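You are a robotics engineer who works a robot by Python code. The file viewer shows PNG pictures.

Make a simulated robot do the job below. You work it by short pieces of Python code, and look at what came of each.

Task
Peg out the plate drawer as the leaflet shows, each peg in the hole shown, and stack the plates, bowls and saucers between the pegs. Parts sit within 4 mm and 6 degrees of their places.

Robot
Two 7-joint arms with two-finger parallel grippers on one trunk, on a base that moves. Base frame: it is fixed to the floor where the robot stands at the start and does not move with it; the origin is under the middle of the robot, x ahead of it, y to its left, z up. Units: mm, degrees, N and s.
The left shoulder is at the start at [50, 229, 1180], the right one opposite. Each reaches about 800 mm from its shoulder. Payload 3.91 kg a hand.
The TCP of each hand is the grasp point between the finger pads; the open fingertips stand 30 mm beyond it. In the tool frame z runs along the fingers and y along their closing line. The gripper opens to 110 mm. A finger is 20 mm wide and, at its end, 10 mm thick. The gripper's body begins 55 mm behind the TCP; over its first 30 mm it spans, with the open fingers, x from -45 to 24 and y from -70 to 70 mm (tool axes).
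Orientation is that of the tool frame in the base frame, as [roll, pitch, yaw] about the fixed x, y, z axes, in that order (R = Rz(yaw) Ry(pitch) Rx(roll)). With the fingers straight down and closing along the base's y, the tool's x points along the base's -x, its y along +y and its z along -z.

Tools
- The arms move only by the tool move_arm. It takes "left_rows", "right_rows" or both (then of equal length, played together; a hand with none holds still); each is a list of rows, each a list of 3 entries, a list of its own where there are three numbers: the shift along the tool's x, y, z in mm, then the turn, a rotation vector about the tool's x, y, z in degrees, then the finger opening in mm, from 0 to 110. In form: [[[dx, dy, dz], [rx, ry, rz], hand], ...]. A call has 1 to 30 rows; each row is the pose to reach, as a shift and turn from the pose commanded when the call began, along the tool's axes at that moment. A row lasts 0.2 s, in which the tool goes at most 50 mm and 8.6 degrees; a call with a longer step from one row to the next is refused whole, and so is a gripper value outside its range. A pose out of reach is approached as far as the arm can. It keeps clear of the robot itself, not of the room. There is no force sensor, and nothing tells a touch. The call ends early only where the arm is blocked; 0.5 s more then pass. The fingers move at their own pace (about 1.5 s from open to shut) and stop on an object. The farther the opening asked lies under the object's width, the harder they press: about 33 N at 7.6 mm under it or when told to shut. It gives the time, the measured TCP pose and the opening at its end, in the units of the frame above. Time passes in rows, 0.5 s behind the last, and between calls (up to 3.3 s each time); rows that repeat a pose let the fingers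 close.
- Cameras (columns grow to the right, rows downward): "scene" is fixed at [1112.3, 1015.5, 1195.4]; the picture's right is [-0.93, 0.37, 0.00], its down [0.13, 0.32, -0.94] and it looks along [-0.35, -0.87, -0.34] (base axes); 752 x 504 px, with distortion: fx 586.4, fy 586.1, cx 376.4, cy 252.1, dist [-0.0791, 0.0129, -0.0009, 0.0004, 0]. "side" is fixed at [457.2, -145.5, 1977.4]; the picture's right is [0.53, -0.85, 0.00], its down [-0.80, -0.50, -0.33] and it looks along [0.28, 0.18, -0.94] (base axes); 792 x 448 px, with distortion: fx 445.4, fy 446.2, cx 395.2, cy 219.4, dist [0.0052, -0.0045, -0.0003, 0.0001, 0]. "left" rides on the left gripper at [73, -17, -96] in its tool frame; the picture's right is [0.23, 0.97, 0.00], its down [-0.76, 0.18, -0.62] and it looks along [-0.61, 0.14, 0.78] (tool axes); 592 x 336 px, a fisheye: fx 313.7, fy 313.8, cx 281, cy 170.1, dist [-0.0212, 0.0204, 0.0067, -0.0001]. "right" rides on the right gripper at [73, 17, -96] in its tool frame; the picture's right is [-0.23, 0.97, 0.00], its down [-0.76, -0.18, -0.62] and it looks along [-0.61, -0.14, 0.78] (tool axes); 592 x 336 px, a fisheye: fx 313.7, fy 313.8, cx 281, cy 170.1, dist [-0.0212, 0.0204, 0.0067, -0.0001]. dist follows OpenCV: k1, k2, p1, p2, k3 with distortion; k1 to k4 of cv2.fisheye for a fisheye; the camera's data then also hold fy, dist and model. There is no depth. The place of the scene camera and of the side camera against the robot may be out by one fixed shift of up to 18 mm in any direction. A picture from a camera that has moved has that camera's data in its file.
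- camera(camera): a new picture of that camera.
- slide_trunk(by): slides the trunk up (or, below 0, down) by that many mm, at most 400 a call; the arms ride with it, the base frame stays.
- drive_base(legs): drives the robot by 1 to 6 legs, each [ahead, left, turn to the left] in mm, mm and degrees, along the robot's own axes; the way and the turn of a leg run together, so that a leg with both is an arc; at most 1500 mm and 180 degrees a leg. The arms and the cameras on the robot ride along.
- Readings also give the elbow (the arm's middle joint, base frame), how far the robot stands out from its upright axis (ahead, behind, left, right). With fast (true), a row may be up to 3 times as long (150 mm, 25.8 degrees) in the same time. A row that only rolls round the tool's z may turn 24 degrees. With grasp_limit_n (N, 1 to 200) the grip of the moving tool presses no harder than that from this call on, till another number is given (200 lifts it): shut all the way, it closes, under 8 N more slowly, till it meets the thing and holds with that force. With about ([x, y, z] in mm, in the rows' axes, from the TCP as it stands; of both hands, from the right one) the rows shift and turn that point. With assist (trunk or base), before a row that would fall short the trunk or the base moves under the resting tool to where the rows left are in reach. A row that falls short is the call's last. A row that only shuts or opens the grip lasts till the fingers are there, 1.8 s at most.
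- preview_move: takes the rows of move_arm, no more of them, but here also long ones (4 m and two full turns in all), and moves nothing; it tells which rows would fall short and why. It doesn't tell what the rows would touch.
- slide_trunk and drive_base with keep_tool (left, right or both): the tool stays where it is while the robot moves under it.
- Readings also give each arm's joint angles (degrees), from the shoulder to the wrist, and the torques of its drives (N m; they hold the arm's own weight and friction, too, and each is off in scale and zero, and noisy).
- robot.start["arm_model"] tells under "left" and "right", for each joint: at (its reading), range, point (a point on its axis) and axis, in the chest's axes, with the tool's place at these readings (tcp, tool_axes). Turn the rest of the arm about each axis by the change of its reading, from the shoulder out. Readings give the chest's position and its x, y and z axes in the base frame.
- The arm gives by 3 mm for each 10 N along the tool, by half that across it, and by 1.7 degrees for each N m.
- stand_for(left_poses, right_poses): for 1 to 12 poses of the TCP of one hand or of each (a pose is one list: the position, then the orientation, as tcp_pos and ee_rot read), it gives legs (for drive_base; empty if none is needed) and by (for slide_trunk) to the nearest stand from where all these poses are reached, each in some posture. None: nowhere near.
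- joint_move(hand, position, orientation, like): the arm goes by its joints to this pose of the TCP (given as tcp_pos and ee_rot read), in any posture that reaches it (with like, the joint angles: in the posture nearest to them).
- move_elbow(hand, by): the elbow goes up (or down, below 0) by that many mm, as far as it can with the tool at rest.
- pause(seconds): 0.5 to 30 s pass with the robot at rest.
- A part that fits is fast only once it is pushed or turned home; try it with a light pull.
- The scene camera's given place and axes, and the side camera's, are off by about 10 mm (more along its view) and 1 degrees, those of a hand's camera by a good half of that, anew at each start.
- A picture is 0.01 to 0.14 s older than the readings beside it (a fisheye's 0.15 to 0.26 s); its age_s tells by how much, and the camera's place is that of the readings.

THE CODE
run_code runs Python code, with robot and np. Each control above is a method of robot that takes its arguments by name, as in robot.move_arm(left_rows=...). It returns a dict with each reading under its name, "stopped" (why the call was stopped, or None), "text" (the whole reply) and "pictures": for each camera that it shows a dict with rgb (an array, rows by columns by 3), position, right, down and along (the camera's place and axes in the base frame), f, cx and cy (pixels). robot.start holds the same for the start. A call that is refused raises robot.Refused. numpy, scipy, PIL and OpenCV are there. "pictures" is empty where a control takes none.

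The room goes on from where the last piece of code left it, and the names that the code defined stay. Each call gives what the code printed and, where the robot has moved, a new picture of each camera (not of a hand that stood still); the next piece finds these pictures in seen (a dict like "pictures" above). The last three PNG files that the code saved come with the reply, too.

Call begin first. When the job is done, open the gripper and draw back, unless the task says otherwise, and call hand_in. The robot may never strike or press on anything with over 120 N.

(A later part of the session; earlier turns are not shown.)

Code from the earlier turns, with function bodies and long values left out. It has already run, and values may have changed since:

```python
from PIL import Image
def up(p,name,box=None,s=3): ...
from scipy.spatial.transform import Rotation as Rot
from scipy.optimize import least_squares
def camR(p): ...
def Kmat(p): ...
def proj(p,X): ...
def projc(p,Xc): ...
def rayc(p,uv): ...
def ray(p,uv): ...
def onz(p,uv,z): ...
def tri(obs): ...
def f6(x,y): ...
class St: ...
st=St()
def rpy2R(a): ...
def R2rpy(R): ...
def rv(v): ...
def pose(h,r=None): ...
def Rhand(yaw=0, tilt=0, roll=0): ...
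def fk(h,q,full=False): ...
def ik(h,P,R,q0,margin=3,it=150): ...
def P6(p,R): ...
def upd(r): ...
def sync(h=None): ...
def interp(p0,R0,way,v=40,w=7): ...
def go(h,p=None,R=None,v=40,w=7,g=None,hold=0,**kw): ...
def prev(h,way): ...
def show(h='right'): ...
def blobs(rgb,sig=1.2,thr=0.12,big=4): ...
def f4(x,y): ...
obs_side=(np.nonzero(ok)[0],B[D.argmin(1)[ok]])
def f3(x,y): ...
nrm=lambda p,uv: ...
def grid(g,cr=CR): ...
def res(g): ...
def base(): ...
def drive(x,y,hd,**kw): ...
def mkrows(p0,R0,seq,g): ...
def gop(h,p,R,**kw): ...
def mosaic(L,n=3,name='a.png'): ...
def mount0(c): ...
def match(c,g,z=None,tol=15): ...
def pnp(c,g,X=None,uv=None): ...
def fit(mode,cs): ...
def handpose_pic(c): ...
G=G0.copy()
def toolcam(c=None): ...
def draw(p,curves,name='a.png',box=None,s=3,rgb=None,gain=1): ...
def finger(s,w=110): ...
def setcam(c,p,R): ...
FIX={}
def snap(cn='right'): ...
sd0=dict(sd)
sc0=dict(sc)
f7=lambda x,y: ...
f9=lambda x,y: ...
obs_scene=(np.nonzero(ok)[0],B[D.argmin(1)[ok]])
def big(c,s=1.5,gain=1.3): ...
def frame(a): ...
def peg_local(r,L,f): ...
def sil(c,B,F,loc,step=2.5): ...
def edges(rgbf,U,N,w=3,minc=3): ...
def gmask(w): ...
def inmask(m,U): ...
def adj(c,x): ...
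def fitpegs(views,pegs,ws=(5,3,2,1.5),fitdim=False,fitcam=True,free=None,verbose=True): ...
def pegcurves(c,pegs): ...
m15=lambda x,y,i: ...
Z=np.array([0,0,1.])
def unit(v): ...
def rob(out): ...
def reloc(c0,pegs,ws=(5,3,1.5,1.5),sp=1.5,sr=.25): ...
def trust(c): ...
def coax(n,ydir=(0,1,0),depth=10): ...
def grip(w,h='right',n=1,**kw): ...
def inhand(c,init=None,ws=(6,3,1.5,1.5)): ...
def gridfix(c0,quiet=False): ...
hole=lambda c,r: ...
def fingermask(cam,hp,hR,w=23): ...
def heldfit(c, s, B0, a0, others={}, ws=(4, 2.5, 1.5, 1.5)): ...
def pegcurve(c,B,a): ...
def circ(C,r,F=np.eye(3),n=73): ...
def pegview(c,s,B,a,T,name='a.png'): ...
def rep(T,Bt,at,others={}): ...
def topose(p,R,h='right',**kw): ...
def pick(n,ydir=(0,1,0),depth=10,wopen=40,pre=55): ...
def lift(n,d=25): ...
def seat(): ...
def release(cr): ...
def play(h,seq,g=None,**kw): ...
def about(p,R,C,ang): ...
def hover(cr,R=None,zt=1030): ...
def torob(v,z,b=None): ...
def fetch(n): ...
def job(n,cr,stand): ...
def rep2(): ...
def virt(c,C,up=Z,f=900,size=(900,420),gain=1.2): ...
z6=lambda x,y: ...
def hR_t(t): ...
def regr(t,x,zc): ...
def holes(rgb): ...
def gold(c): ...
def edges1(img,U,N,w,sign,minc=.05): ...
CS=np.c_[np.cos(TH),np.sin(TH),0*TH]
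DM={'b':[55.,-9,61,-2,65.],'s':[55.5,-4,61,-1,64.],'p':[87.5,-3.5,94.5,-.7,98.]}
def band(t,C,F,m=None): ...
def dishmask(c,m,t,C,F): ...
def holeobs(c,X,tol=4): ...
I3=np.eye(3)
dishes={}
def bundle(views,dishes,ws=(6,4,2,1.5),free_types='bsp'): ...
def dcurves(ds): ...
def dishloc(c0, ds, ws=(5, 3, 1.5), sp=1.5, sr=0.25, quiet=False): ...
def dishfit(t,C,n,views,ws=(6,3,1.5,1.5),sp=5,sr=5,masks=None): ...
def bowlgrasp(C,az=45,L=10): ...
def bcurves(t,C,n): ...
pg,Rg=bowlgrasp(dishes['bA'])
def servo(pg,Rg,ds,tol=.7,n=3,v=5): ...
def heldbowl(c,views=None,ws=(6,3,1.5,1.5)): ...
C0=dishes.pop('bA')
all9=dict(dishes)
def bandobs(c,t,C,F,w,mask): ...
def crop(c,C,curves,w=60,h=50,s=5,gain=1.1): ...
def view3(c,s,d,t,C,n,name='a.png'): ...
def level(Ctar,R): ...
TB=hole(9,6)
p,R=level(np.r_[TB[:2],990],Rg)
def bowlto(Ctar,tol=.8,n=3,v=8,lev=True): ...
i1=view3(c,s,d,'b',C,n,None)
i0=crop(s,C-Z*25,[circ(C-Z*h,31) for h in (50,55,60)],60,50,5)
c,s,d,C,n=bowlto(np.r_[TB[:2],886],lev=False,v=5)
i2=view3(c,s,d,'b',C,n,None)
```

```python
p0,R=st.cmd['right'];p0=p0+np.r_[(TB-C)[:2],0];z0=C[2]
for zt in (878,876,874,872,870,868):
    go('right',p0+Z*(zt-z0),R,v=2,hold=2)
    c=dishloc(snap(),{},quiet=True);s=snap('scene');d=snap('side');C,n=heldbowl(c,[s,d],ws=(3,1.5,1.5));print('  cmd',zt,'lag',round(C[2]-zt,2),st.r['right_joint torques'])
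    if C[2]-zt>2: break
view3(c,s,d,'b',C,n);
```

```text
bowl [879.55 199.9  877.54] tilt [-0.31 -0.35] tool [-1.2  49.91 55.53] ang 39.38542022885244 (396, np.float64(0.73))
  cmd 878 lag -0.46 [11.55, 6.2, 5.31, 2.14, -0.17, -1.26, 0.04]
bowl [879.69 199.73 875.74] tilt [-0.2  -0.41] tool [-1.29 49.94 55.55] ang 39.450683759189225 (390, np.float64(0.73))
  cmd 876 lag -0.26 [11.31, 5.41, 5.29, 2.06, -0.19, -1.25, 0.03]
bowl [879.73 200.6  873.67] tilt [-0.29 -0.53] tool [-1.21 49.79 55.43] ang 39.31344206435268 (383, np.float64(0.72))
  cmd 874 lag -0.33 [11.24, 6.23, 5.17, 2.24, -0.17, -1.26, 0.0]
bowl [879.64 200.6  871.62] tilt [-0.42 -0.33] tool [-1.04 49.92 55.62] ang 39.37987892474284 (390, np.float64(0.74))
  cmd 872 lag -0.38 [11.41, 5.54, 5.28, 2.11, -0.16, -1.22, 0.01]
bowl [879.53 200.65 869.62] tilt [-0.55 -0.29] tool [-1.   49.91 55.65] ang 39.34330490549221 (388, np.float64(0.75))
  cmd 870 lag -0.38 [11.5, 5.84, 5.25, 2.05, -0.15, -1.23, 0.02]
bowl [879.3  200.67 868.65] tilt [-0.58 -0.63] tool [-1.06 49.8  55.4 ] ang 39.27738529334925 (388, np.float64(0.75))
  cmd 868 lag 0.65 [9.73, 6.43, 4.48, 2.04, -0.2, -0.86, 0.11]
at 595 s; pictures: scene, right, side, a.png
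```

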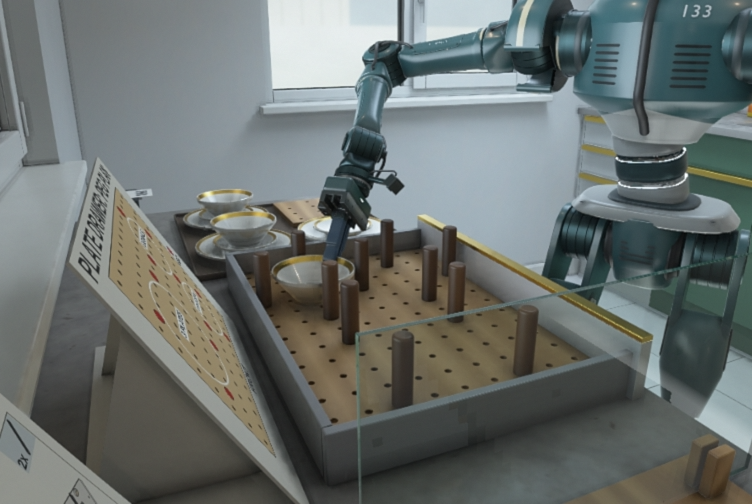

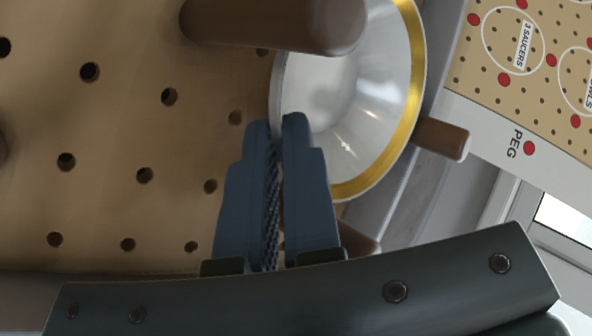

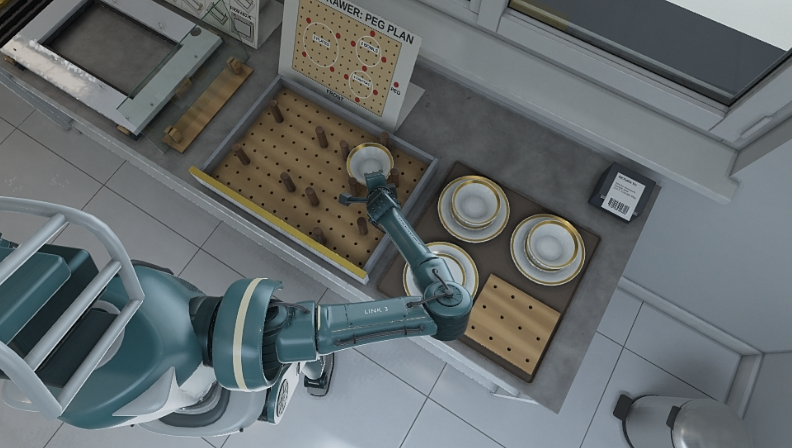

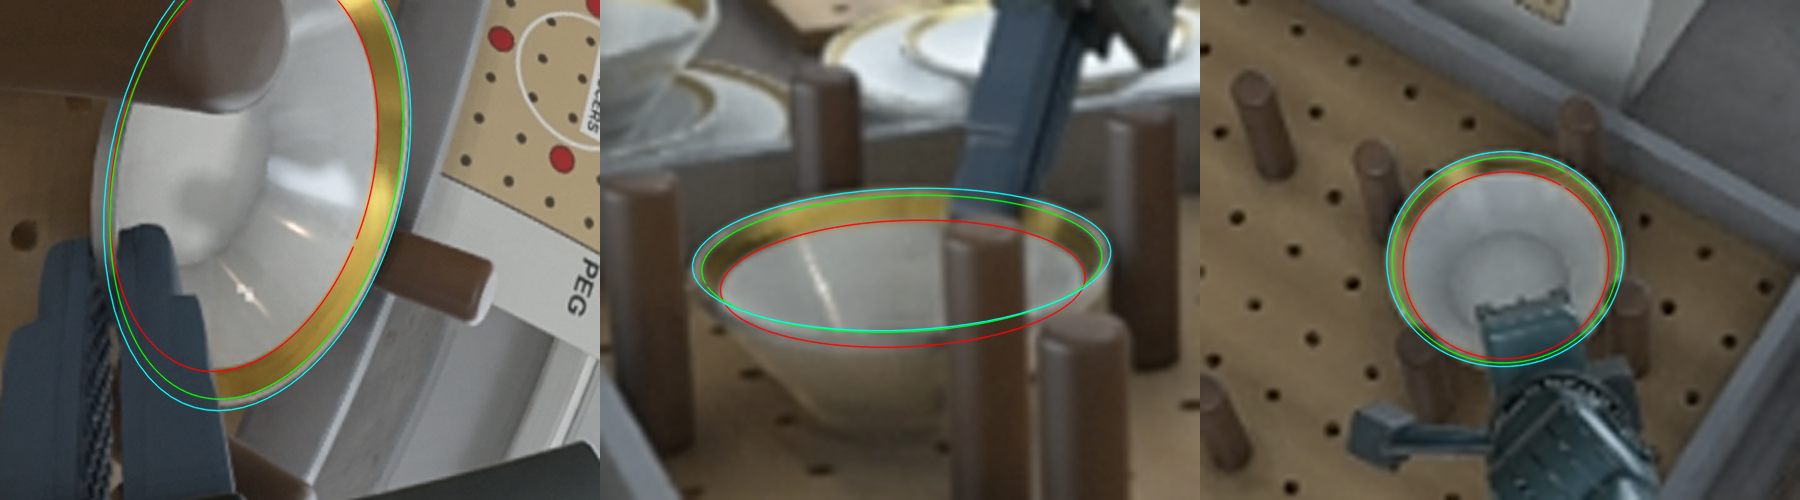

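```python
grip(10);grip(22)
p,R=st.cmd['right'];go('right',p-R[:,2]*30,R,v=6);go('right',p-R[:,2]*40+Z*60,R,v=20,hold=2)
c=dishloc(snap(),{});s=snap('scene');d=snap('side')
Cb,nb,info=dishfit('b',np.r_[TB[:2],868.7],Z,[c,s,d],ws=(3,2,1.5));print(Cb-TB,np.degrees(nb[:2]),info)
stack={'b':[Cb]}
view3(c,s,d,'b',Cb,nb);
# next: bowl B
def pickbowl(name,stand,L=10):
    p,R=st.cmd['right'];pg,Rg=bowlgrasp(dishes[name],45,L)
    topose([p[0],p[1],max(p[2],1020)],Rg,v=25);drive(*stand)
    topose(pg-Rg[:,2]*60+Z*60,Rg,g=26,w=5,v=25);gop('right',pg-Rg[:,2]*30,Rg,v=15,hold=3)
    c=dishloc(snap(),dishes);trust(c)
    if np.linalg.norm(c['hp']-(pg-Rg[:,2]*30))>7: raise RuntimeError('large offset')
    go('right',pg-Rg[:,2]*8,Rg,v=8);c=servo(pg,Rg,dishes,1.)
    C0=dishes.pop(name);st.Ct,st.nt=c['hR'].T@(C0-c['hp']),c['hR'].T@Z;print(st.Ct)
    grip(12);grip(0);print('width',st.r['right_grip_width'])
    p,R=st.cmd['right'];go('right',p+Z*7,R,v=2,hold=3);c=dishloc(snap(),dishes);s=snap('scene');d=snap('side');C,n=heldbowl(c,[s,d])
    return view3(c,s,d,'b',C,n,'b.png')
pickbowl('bB',(240,-50,30),9);
```

```text
loc right n 0 11 rms 0.43 d [-0.09 -0.05 -0.12  0.    0.01 -0.02] hand-cmd [-1.29 -0.43 -0.31] [ 0.1  -0.15 -0.04]
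[ 0.57 -0.18 48.55] [ 0.03 -0.1 ] (419, np.float64(0.61))
base [245.2 -52.1  29.3] [242.8, -51.9, 1198.5] [473.0, 295.0, 566.0, 601.0]
loc right n 346 2 rms 0.72 d [ 0.31 -0.07 -0.12  0.04 -0.03 -0.15] hand-cmd [ 0.01 -1.05  0.24] [-0.15  0.11  0.01]
off [ 0.13 -0.57  0.56]
[-0.37 52.21 55.64]
width 5.1
loc right n 159 0 rms 0.86 d [ 0.21 -0.13  0.11  0.04  0.03 -0.07] hand-cmd [0.9  1.01 0.15] [-0.18  0.25 -0.  ]
bowl [929.83 -98.17 879.51] tilt [0.87 1.37] tool [ 0.23 50.78 56.72] ang 39.45834106855028 (357, np.float64(0.64))
at 611 s; pictures: scene, right, left, side, a.png, b.png
```

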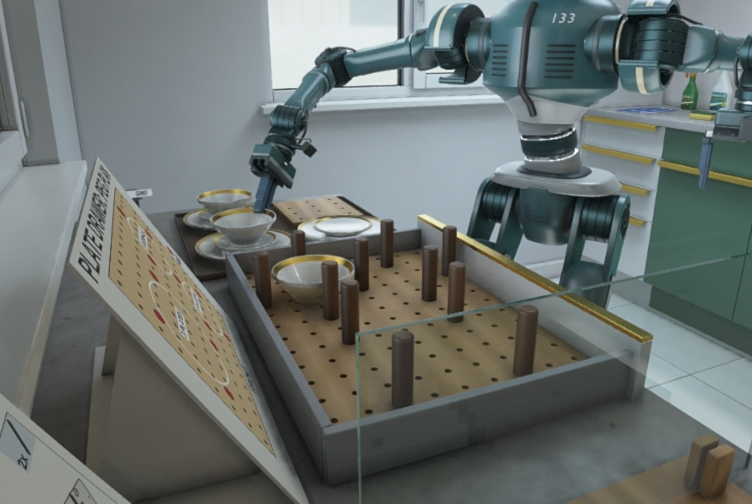

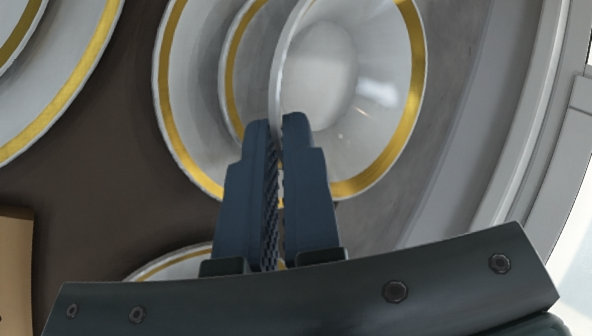

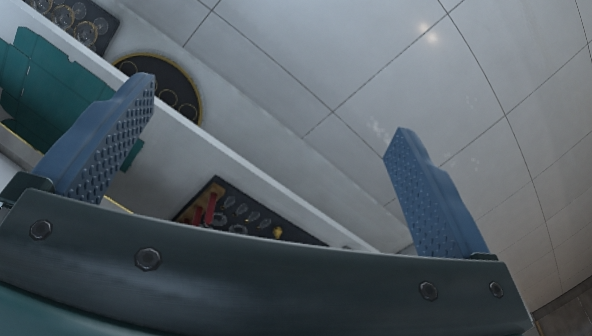

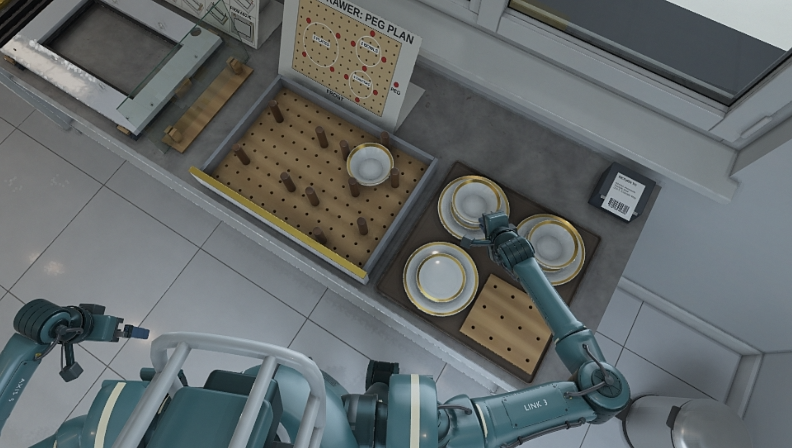

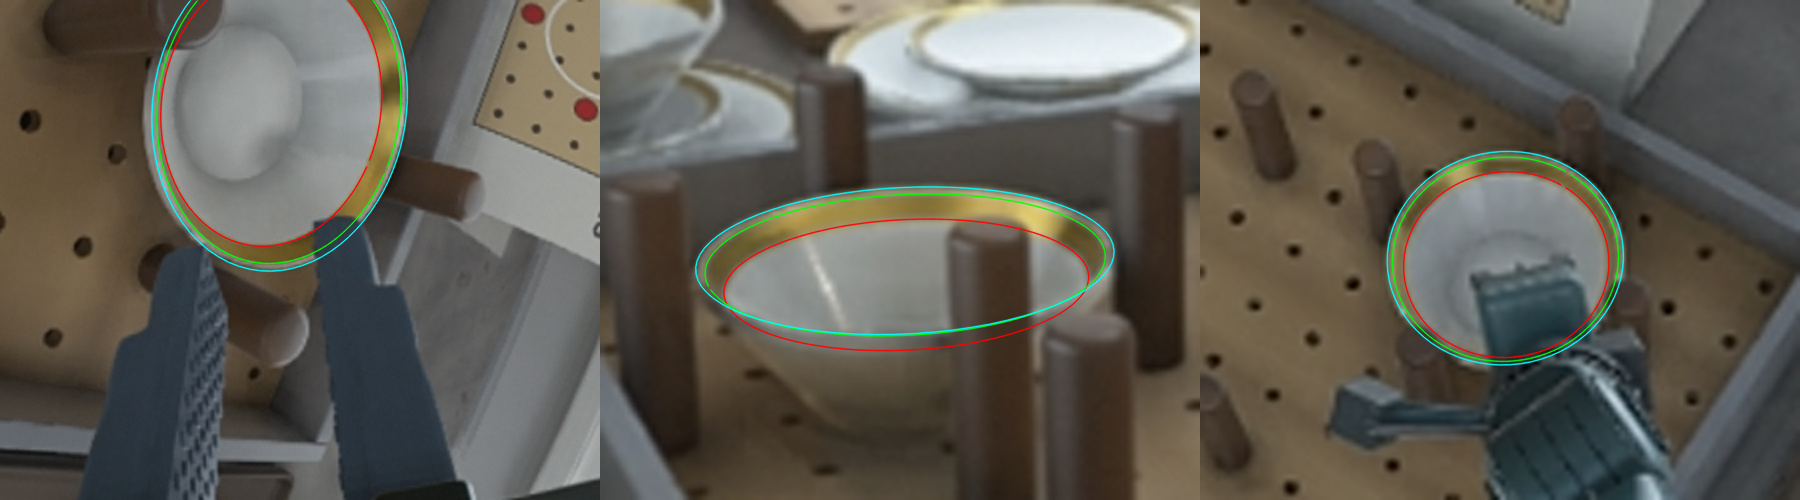

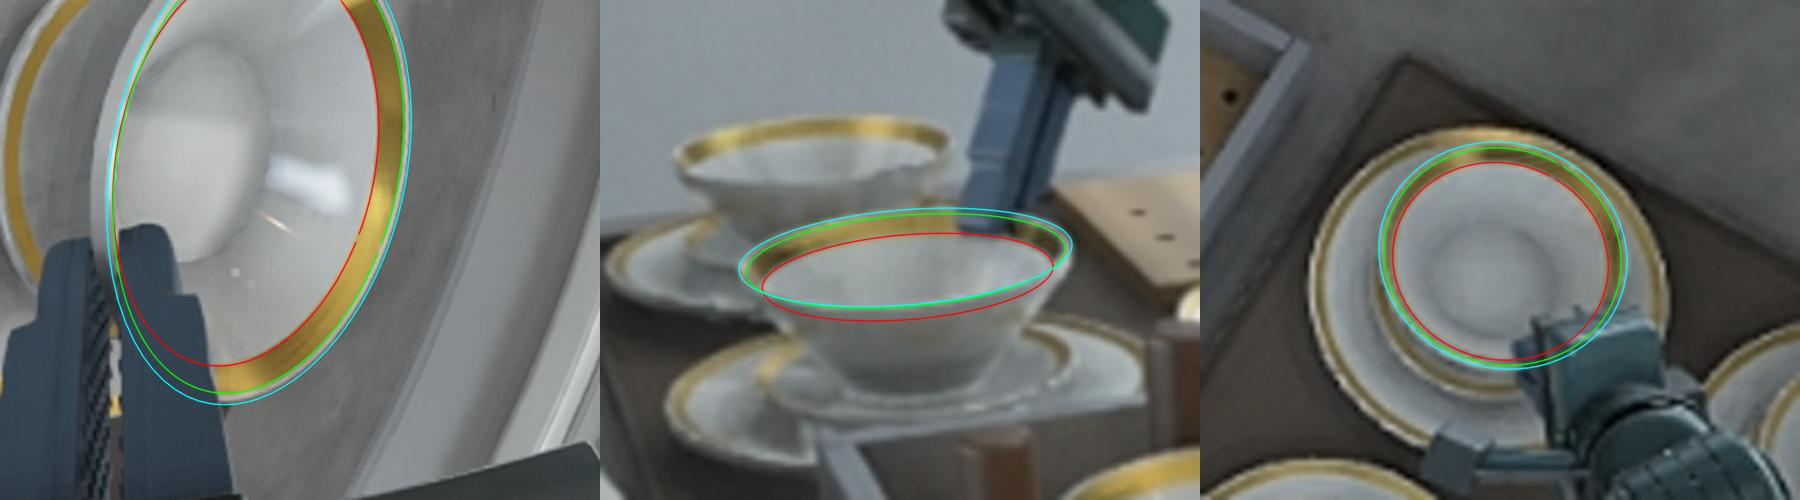

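```python
def carrybowl():
    p,R=st.cmd['right'];go('right',p+Z*25,R,v=6);go('right',p+Z*125,R,v=15,hold=1)
    drive(240,245,30)
    p,R=level(np.r_[TB[:2],995],Rg);topose(p,R,v=20,hold=3)
    c=dishloc(snap(),{});s=snap('scene');d=snap('side');C,n=heldbowl(c,[s,d]);trust(c)
    return bowlto(np.r_[stack['b'][-1][:2],920])
def tipgap(c,Cl):
    # smallest distance of the lower lip's top from the outer finger's end face (tool z beyond 30)
    X=np.r_[circ(Cl,63,n=721),circ(Cl,64.3,n=721)];Tt=(X-c['hp'])@c['hR'];m=(np.abs(Tt[:,0])<10.5)&(Tt[:,1]<0)&(Tt[:,1]>-14)&(Tt[:,2]<60)
    return (Tt[m,2].min()-30,Tt[m,1].mean()) if m.any() else None
c,s,d,C,n=carrybowl()
c,s,d,C,n=bowlto(np.r_[stack['b'][-1][:2],892],lev=False,v=5);print(tipgap(c,stack['b'][-1]))
c,s,d,C,n=bowlto(np.r_[stack['b'][-1][:2],887.5],lev=False,v=2,n=1);print(tipgap(c,stack['b'][-1]))
view3(c,s,d,'b',C,n);draw(c,[circ(stack['b'][-1],64.3)],'b.png',(200,40,360,200),5);
```

```text
base [239.2 240.3  29.4] [239.5, 242.8, 1199.4] [533.0, 295.0, 566.0, 594.0]
loc right n 0 12 rms 0.48 d [ 0.24  0.89  0.53  0.08 -0.06 -0.06] hand-cmd [ 1.15 -0.84 -0.49] [-0.04  0.1   0.  ]
bowl [880.6  199.63 993.88] tilt [ 0.26 -0.17] tool [-0.28 50.2  56.88] ang 39.420582417604734 (381, np.float64(0.69))
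bowl [880.25 200.84 920.15] tilt [-0.49  0.19] tool [ 0.38 50.05 57.1 ] ang 39.2801634128892 (382, np.float64(0.74))
   err [ 0.31 -0.05  0.15] holes 11
bowl [879.57 201.23 891.12] tilt [0.11 0.11] tool [-0.18 50.12 56.84] ang 39.50959772739943 (389, np.float64(0.7))
   err [-0.37  0.34 -0.88] holes 10
(np.float64(3.5976858782136745), np.float64(-13.223068684690872))
bowl [880.69 200.88 888.58] tilt [0.01 0.  ] tool [-0.11 50.05 56.78] ang 39.46052654510831 (386, np.float64(0.72))
   err [ 0.75 -0.01  1.08] holes 9
(np.float64(1.1272398611872632), np.float64(-12.072302988674792))
at 625 s; pictures: scene, right, left, side, a.png, b.png
```

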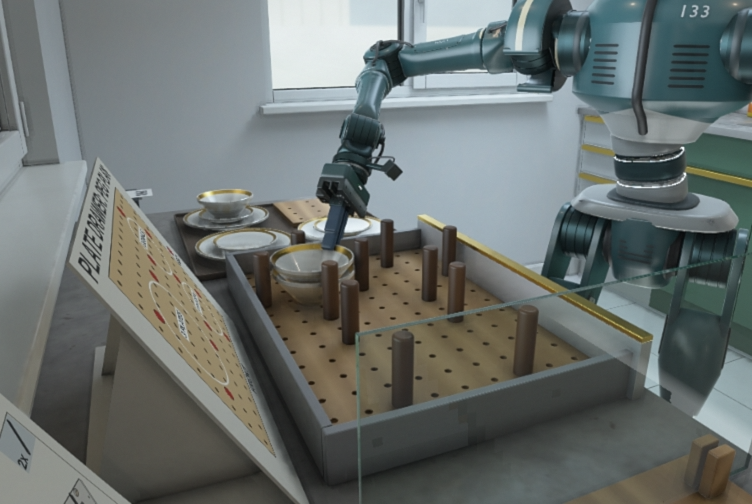

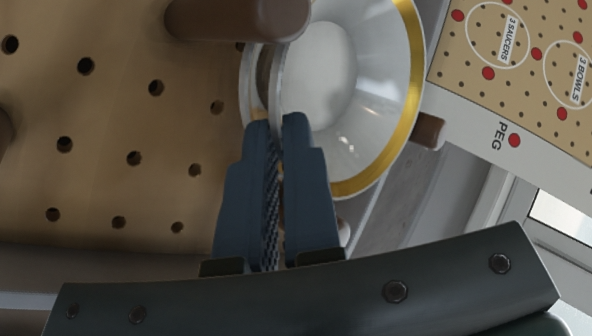

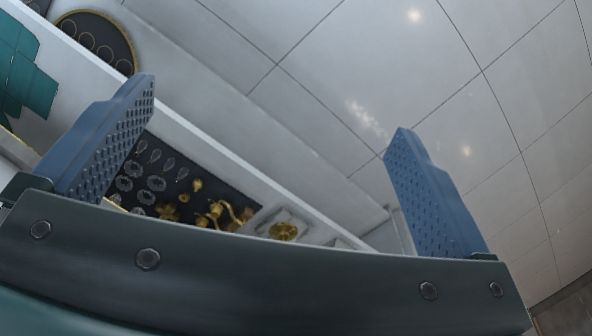

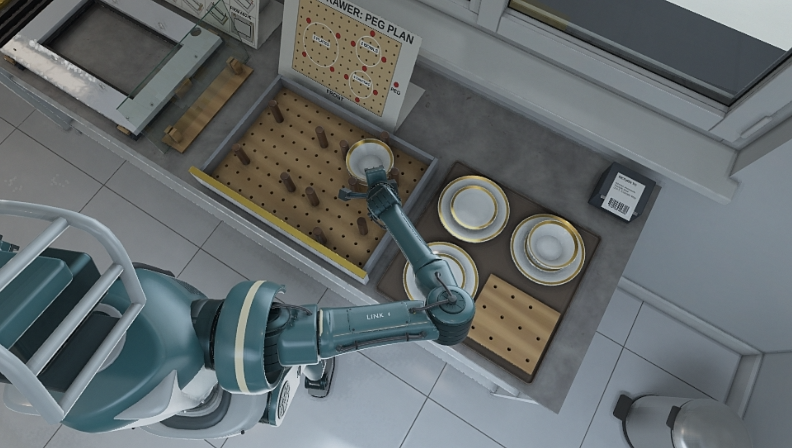

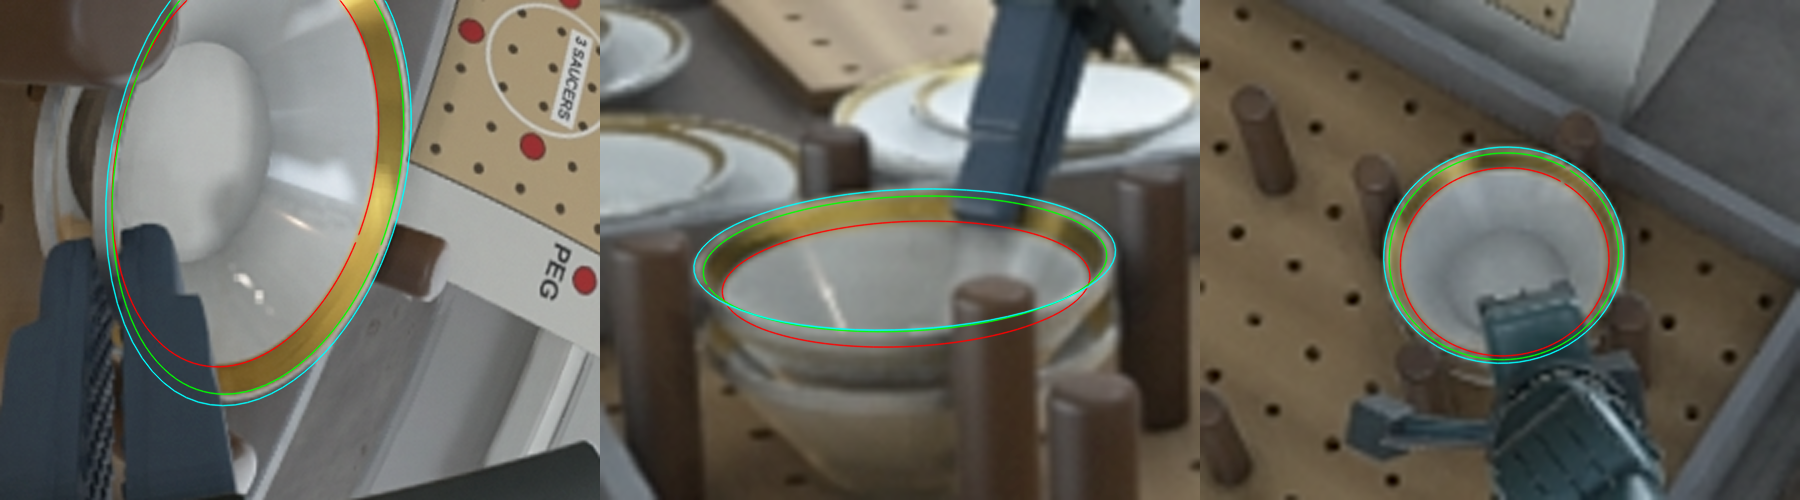

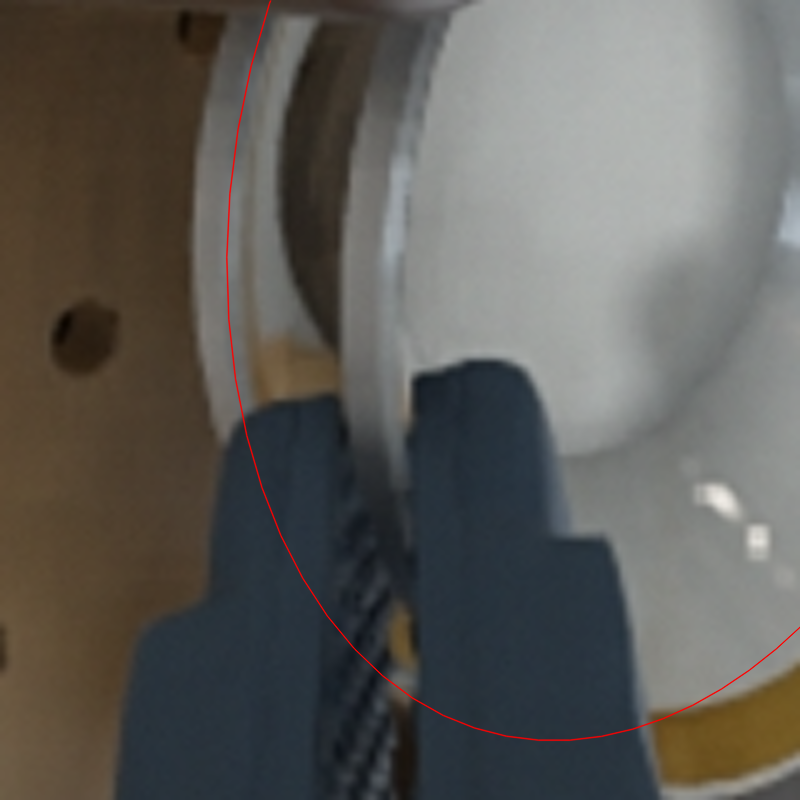

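```python
def tipdown(ang):
    p,R=st.cmd['right'];P=p+R@[0,-12,30];seq=[]
    for a in np.linspace(0,ang,6)[1:]:
        Rn=R@rv([a,0,0]);seq.append((P-Rn@[0,-12,30],Rn))
    assert (seq[-1][0]+seq[-1][1]@st.Ct)[2]<(p+R@st.Ct)[2]
    play('right',seq+seq[-1:]*2)
    c=dishloc(snap(),{});s=snap('scene');d=snap('side');C,n=heldbowl(c,[s,d],ws=(3,1.5,1.5));print(tipgap(c,stack['b'][-1]),st.r['right_joint torques']);return c,s,d,C,n
def dropbowl():
    for w in (7,10.5,14,20): grip(w)
    p,R=st.cmd['right'];go('right',p-R[:,2]*14,R,v=2);go('right',p-R[:,2]*30,R,v=6);go('right',p-R[:,2]*40+Z*60,R,v=20,hold=2)
    c=dishloc(snap(),{});s=snap('scene');d=snap('side')
    Cb,nb,info=dishfit('b',stack['b'][-1]+Z*9.5,Z,[c,s,d],ws=(4,3,2,1.5));print('stacked',Cb-TB,np.degrees(nb[:2]),info)
    stack['b'].append(Cb);return view3(c,s,d,'b',Cb,nb,None)
print(st.r['right_joint torques'])
c,s,d,C,n=tipdown(4.5);i1=view3(c,s,d,'b',C,n,None)
i2=dropbowl();mosaic([i1,i2],1)
```

```text
[11.47, 6.31, 5.48, 2.07, -0.16, -1.29, 0.03]
loc right n 0 10 rms 0.61 d [-0.55  0.5  -0.37  0.07  0.08 -0.12] hand-cmd [-0.46 -0.07 -0.55] [ 0.02 -0.32  0.02]
bowl [881.48 202.09 882.95] tilt [2.76 3.4 ] tool [-0.1  50.27 57.23] ang 39.550431909055156 (387, np.float64(0.72))
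(np.float64(0.898754445101325), np.float64(-11.447304609645007)) [11.88, 6.07, 5.47, 1.93, -0.19, -1.41, 0.07]
loc right n 0 11 rms 0.4 d [ 0.32  0.12 -0.01  0.04  0.02 -0.06] hand-cmd [-1.    0.75  1.08] [-0.14 -0.17  0.03]
stacked [ 1.86  0.2  59.36] [-0.05  0.02] (440, np.float64(0.58))
at 633 s; pictures: scene, right, side, a.png
```

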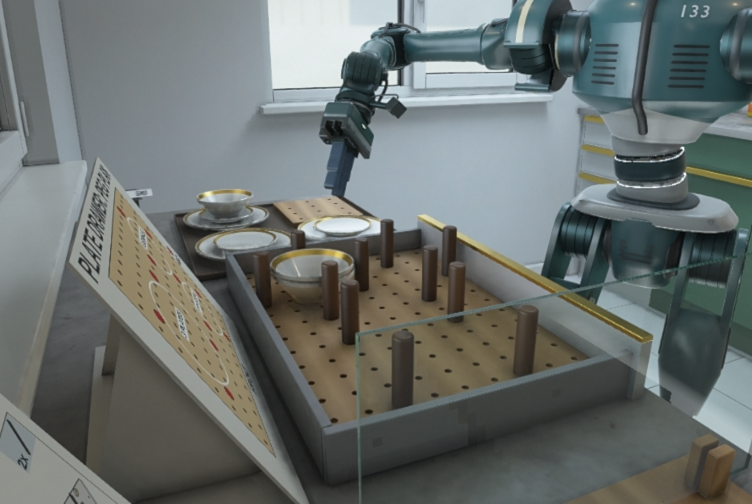

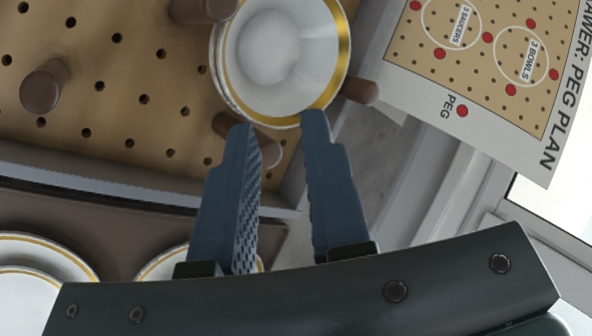

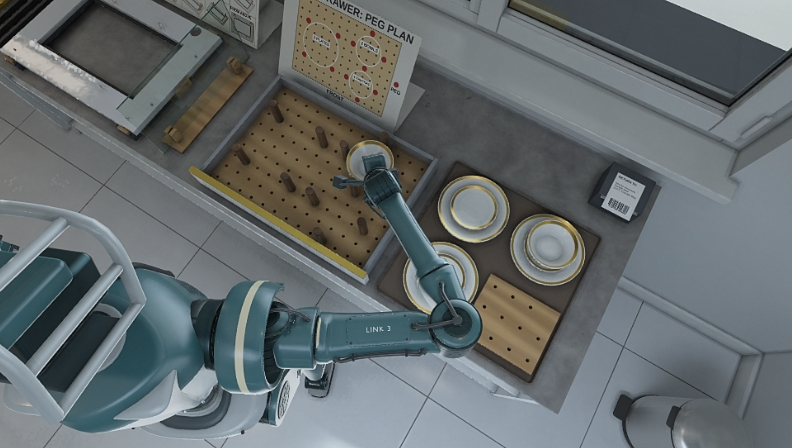

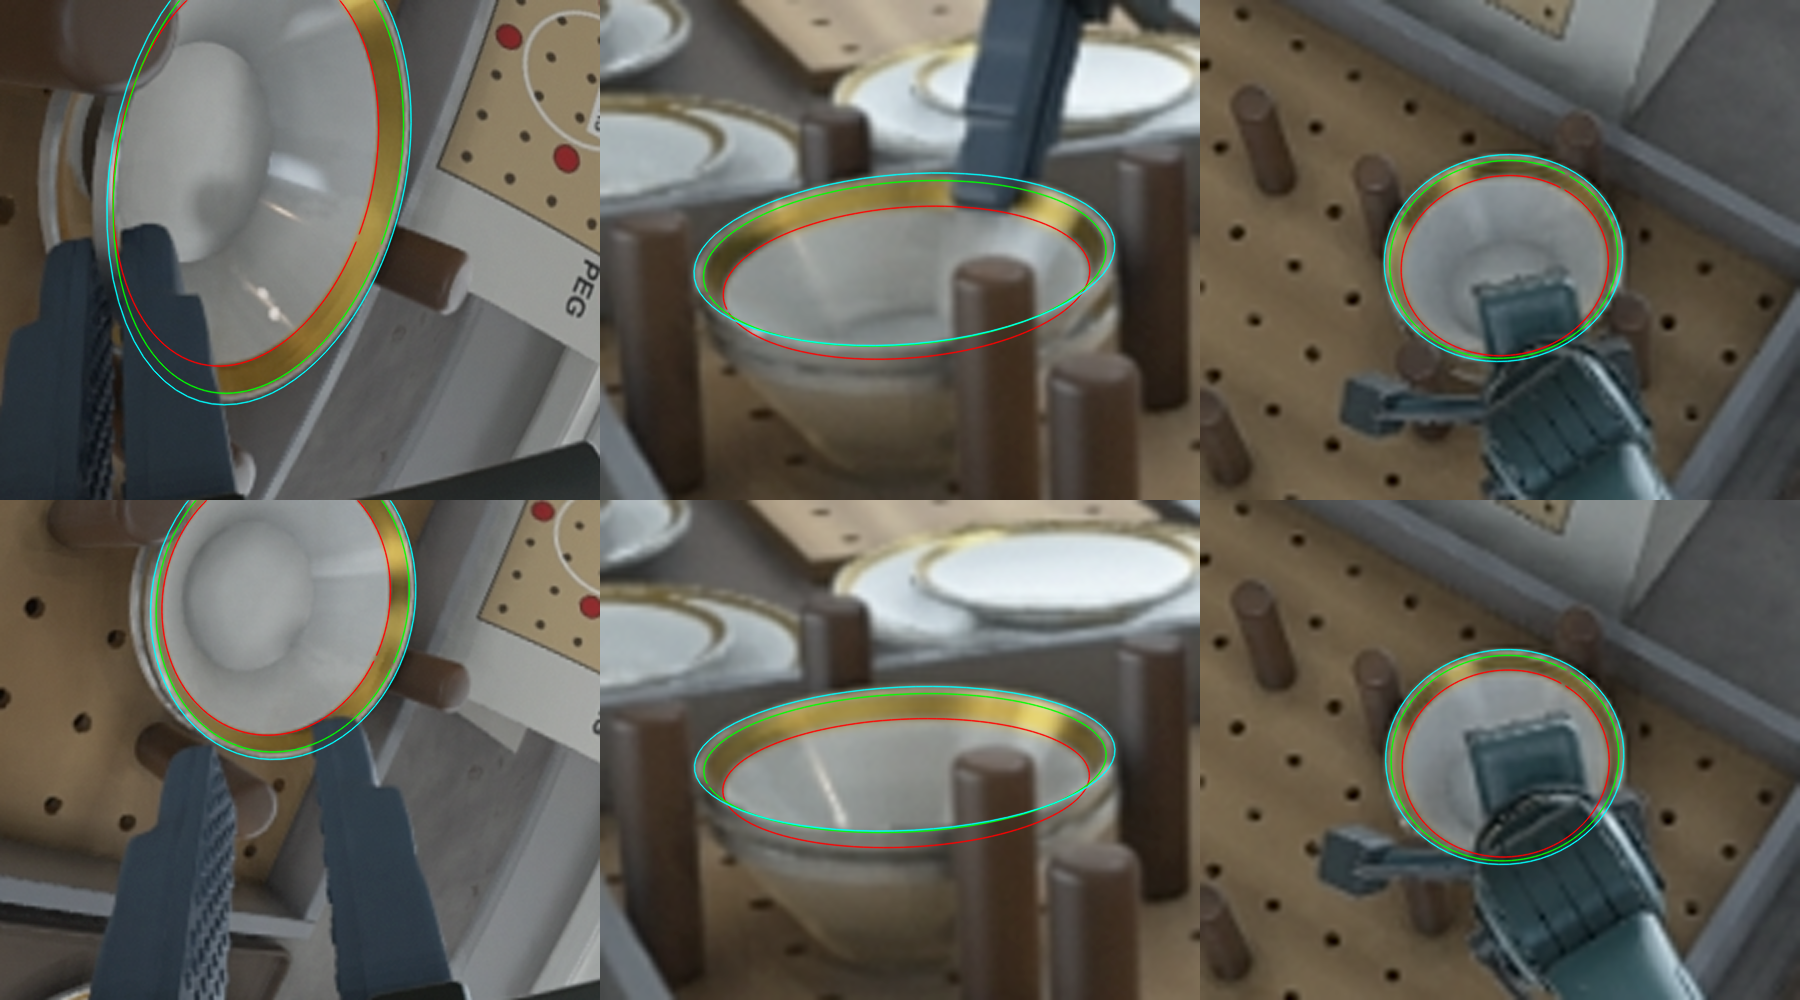

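```python
pickbowl('bC',(240,-265,30),9)
c,s,d,C,n=carrybowl()
tg=TB[:2]+[0.3,0];zl=stack['b'][-1][2]
c,s,d,C,n=bowlto(np.r_[tg,zl+24],lev=False,v=5);print(tipgap(c,stack['b'][-1]))
c,s,d,C,n=bowlto(np.r_[tg,zl+20],lev=False,v=2,n=1);print(tipgap(c,stack['b'][-1]))
view3(c,s,d,'b',C,n);
```

```text
base [ 234.5 -259.6   29.2] [235.3, -261.4, 1199.5] [484.0, 295.0, 566.0, 600.0]
loc right n 226 0 rms 0.74 d [ 0.31 -0.17  0.25  0.09 -0.02 -0.02] hand-cmd [ 1.04  0.08 -1.26] [-0.19 -0.06  0.01]
off [-0.3   0.07 -0.76]
[ 0.32 51.82 56.73]
width 4.9
loc right n 90 1 rms 0.73 d [ 0.04 -0.43 -0.03 -0.05  0.06 -0.09] hand-cmd [ 0.99 -0.62 -1.31] [-0.11  0.22 -0.04]
bowl [ 931.94 -319.48  878.13] tilt [1.45 1.35] tool [ 0.1  51.26 58.51] ang 39.67702486539239 (356, np.float64(0.62))
base [241.7 240.1  29.5] [243.6, 239.4, 1199.5] [539.0, 295.0, 566.0, 593.0]
loc right n 0 11 rms 0.4 d [ 0.16  0.08  0.3   0.   -0.01 -0.02] hand-cmd [ 1.   -1.07 -2.59] [0.1  0.41 0.02]
bowl [879.16 199.12 991.95] tilt [ 0.42 -0.29] tool [ 0.22 50.06 57.73] ang 39.54505984360842 (383, np.float64(0.68))
bowl [881.24 202.17 920.52] tilt [-0.51  0.24] tool [ 0.47 50.24 58.45] ang 39.58936511224185 (382, np.float64(0.69))
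bowl [881.11 201.46 921.16] tilt [-0.45 -0.04] tool [ 0.36 49.83 57.8 ] ang 39.45573680307929 (382, np.float64(0.7))
   err [-0.11  0.19  1.16] holes 11
bowl [879.54 201.48 902.45] tilt [-0.52  0.04] tool [ 0.33 49.96 58.04] ang 39.52668163174895 (388, np.float64(0.69))
   err [-0.12  0.41 -0.82] holes 10
(np.float64(5.289834301422424), np.float64(-12.73166552667001))
bowl [880.43 200.79 900.57] tilt [-0.56 -0.26] tool [ 0.07 49.65 58.03] ang 39.2427930372573 (393, np.float64(0.72))
   err [ 0.77 -0.28  1.3 ] holes 10
(np.float64(3.7899639626246326), np.float64(-11.951568441486057))
at 662 s; pictures: scene, right, side, b.png, a.png
```

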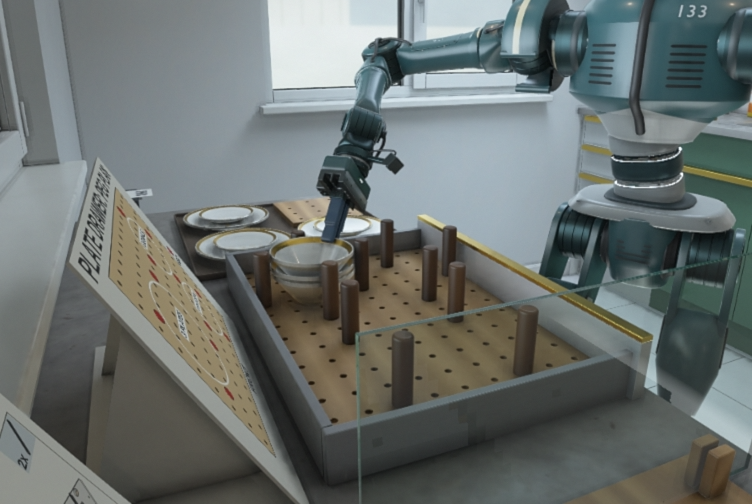

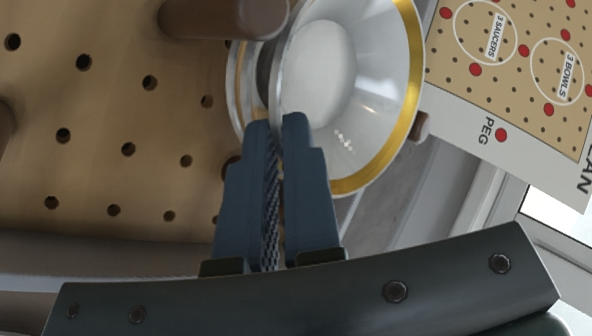

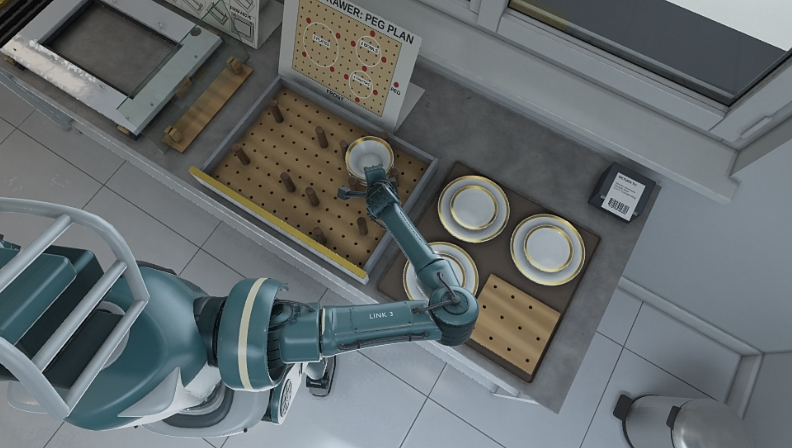

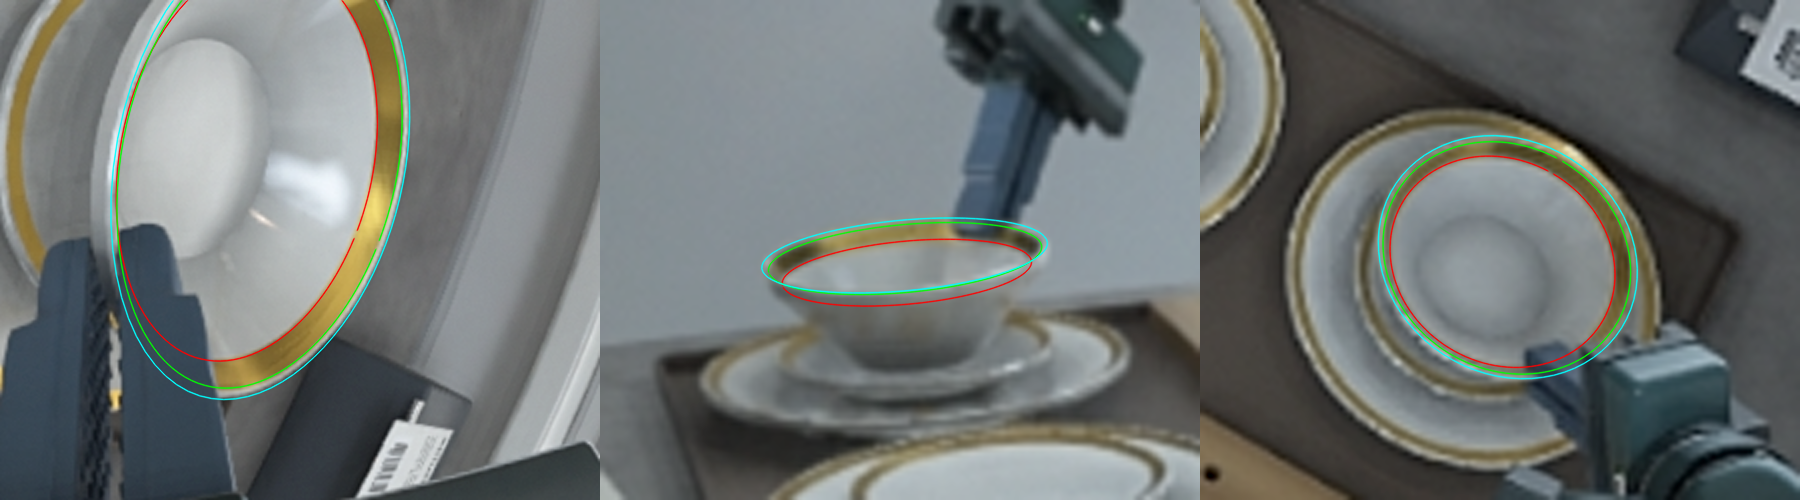

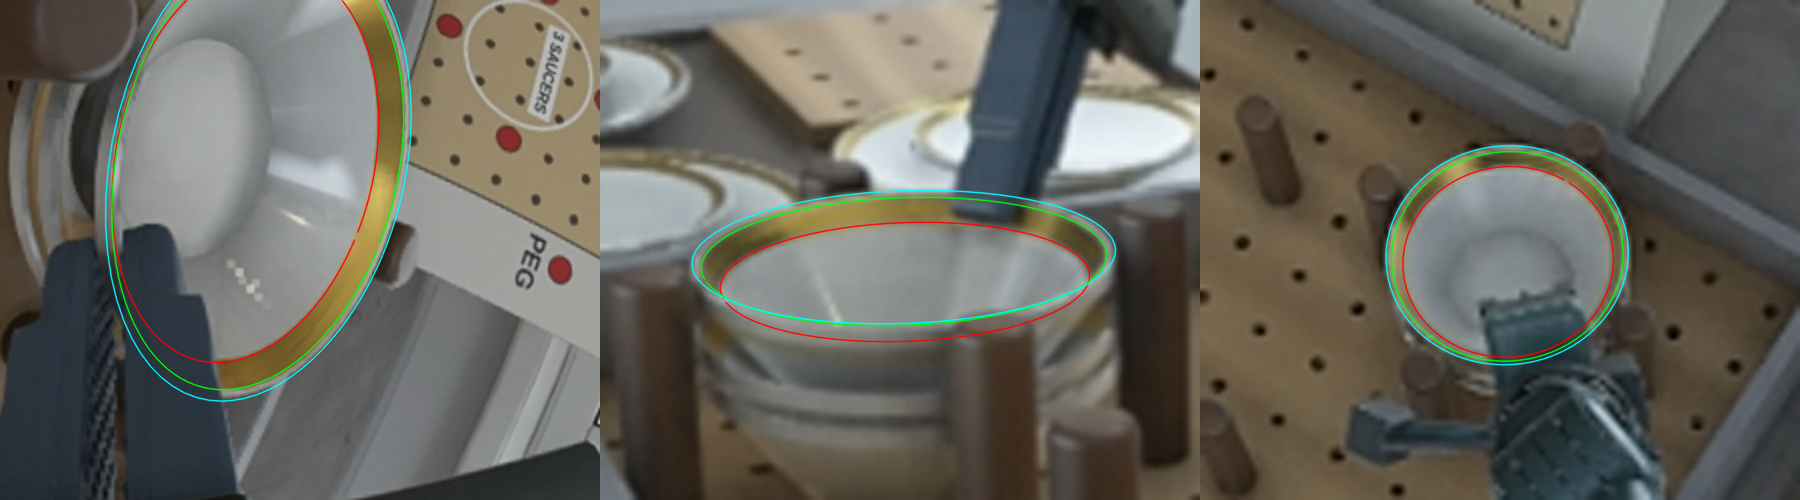

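```python
p,R=st.cmd['right'];go('right',p+[-1.2,-.2,-3],R,v=1.5,hold=2)
c=dishloc(snap(),{});trust(c);C,n=heldbowl(c,[snap('scene'),snap('side')],ws=(3,1.5,1.5));print(tipgap(c,stack['b'][-1]))
c,s,d,C,n=tipdown(3.5);i1=view3(c,s,d,'b',C,n,None)
i2=dropbowl();mosaic([i1,i2],1)
```

```text
loc right n 0 11 rms 0.75 d [ 0.29  0.57  0.44  0.06 -0.05 -0.09] hand-cmd [0.43 0.49 0.58] [ 0.04 -0.02  0.04]
bowl [879.73 201.3  898.3 ] tilt [-0.37 -0.14] tool [ 0.11 49.86 58.08] ang 39.50465317858136 (390, np.float64(0.7))
(np.float64(2.1452290569817265), np.float64(-10.174877254982231))
loc right n 0 10 rms 0.61 d [-0.11  1.06 -0.34  0.15 -0.04 -0.06] hand-cmd [ 0.21 -0.31 -1.39] [-0.12 -0.1  -0.01]
bowl [880.76 201.89 893.04] tilt [2.05 2.9 ] tool [ 0.25 50.15 58.08] ang 39.855169729008495 (388, np.float64(0.7))
(np.float64(0.9935189897441177), np.float64(-9.134815414249152)) [11.98, 6.15, 5.51, 2.03, -0.16, -1.17, 0.01]
loc right n 0 11 rms 0.46 d [ 0.68  0.47  0.33  0.07 -0.04 -0.08] hand-cmd [-0.97 -0.74 -1.35] [-0.17 -0.14  0.05]
stacked [ 2.47  1.38 70.58] [-0.17 -0.1 ] (450, np.float64(0.53))
at 671 s; pictures: scene, right, side, a.png
```

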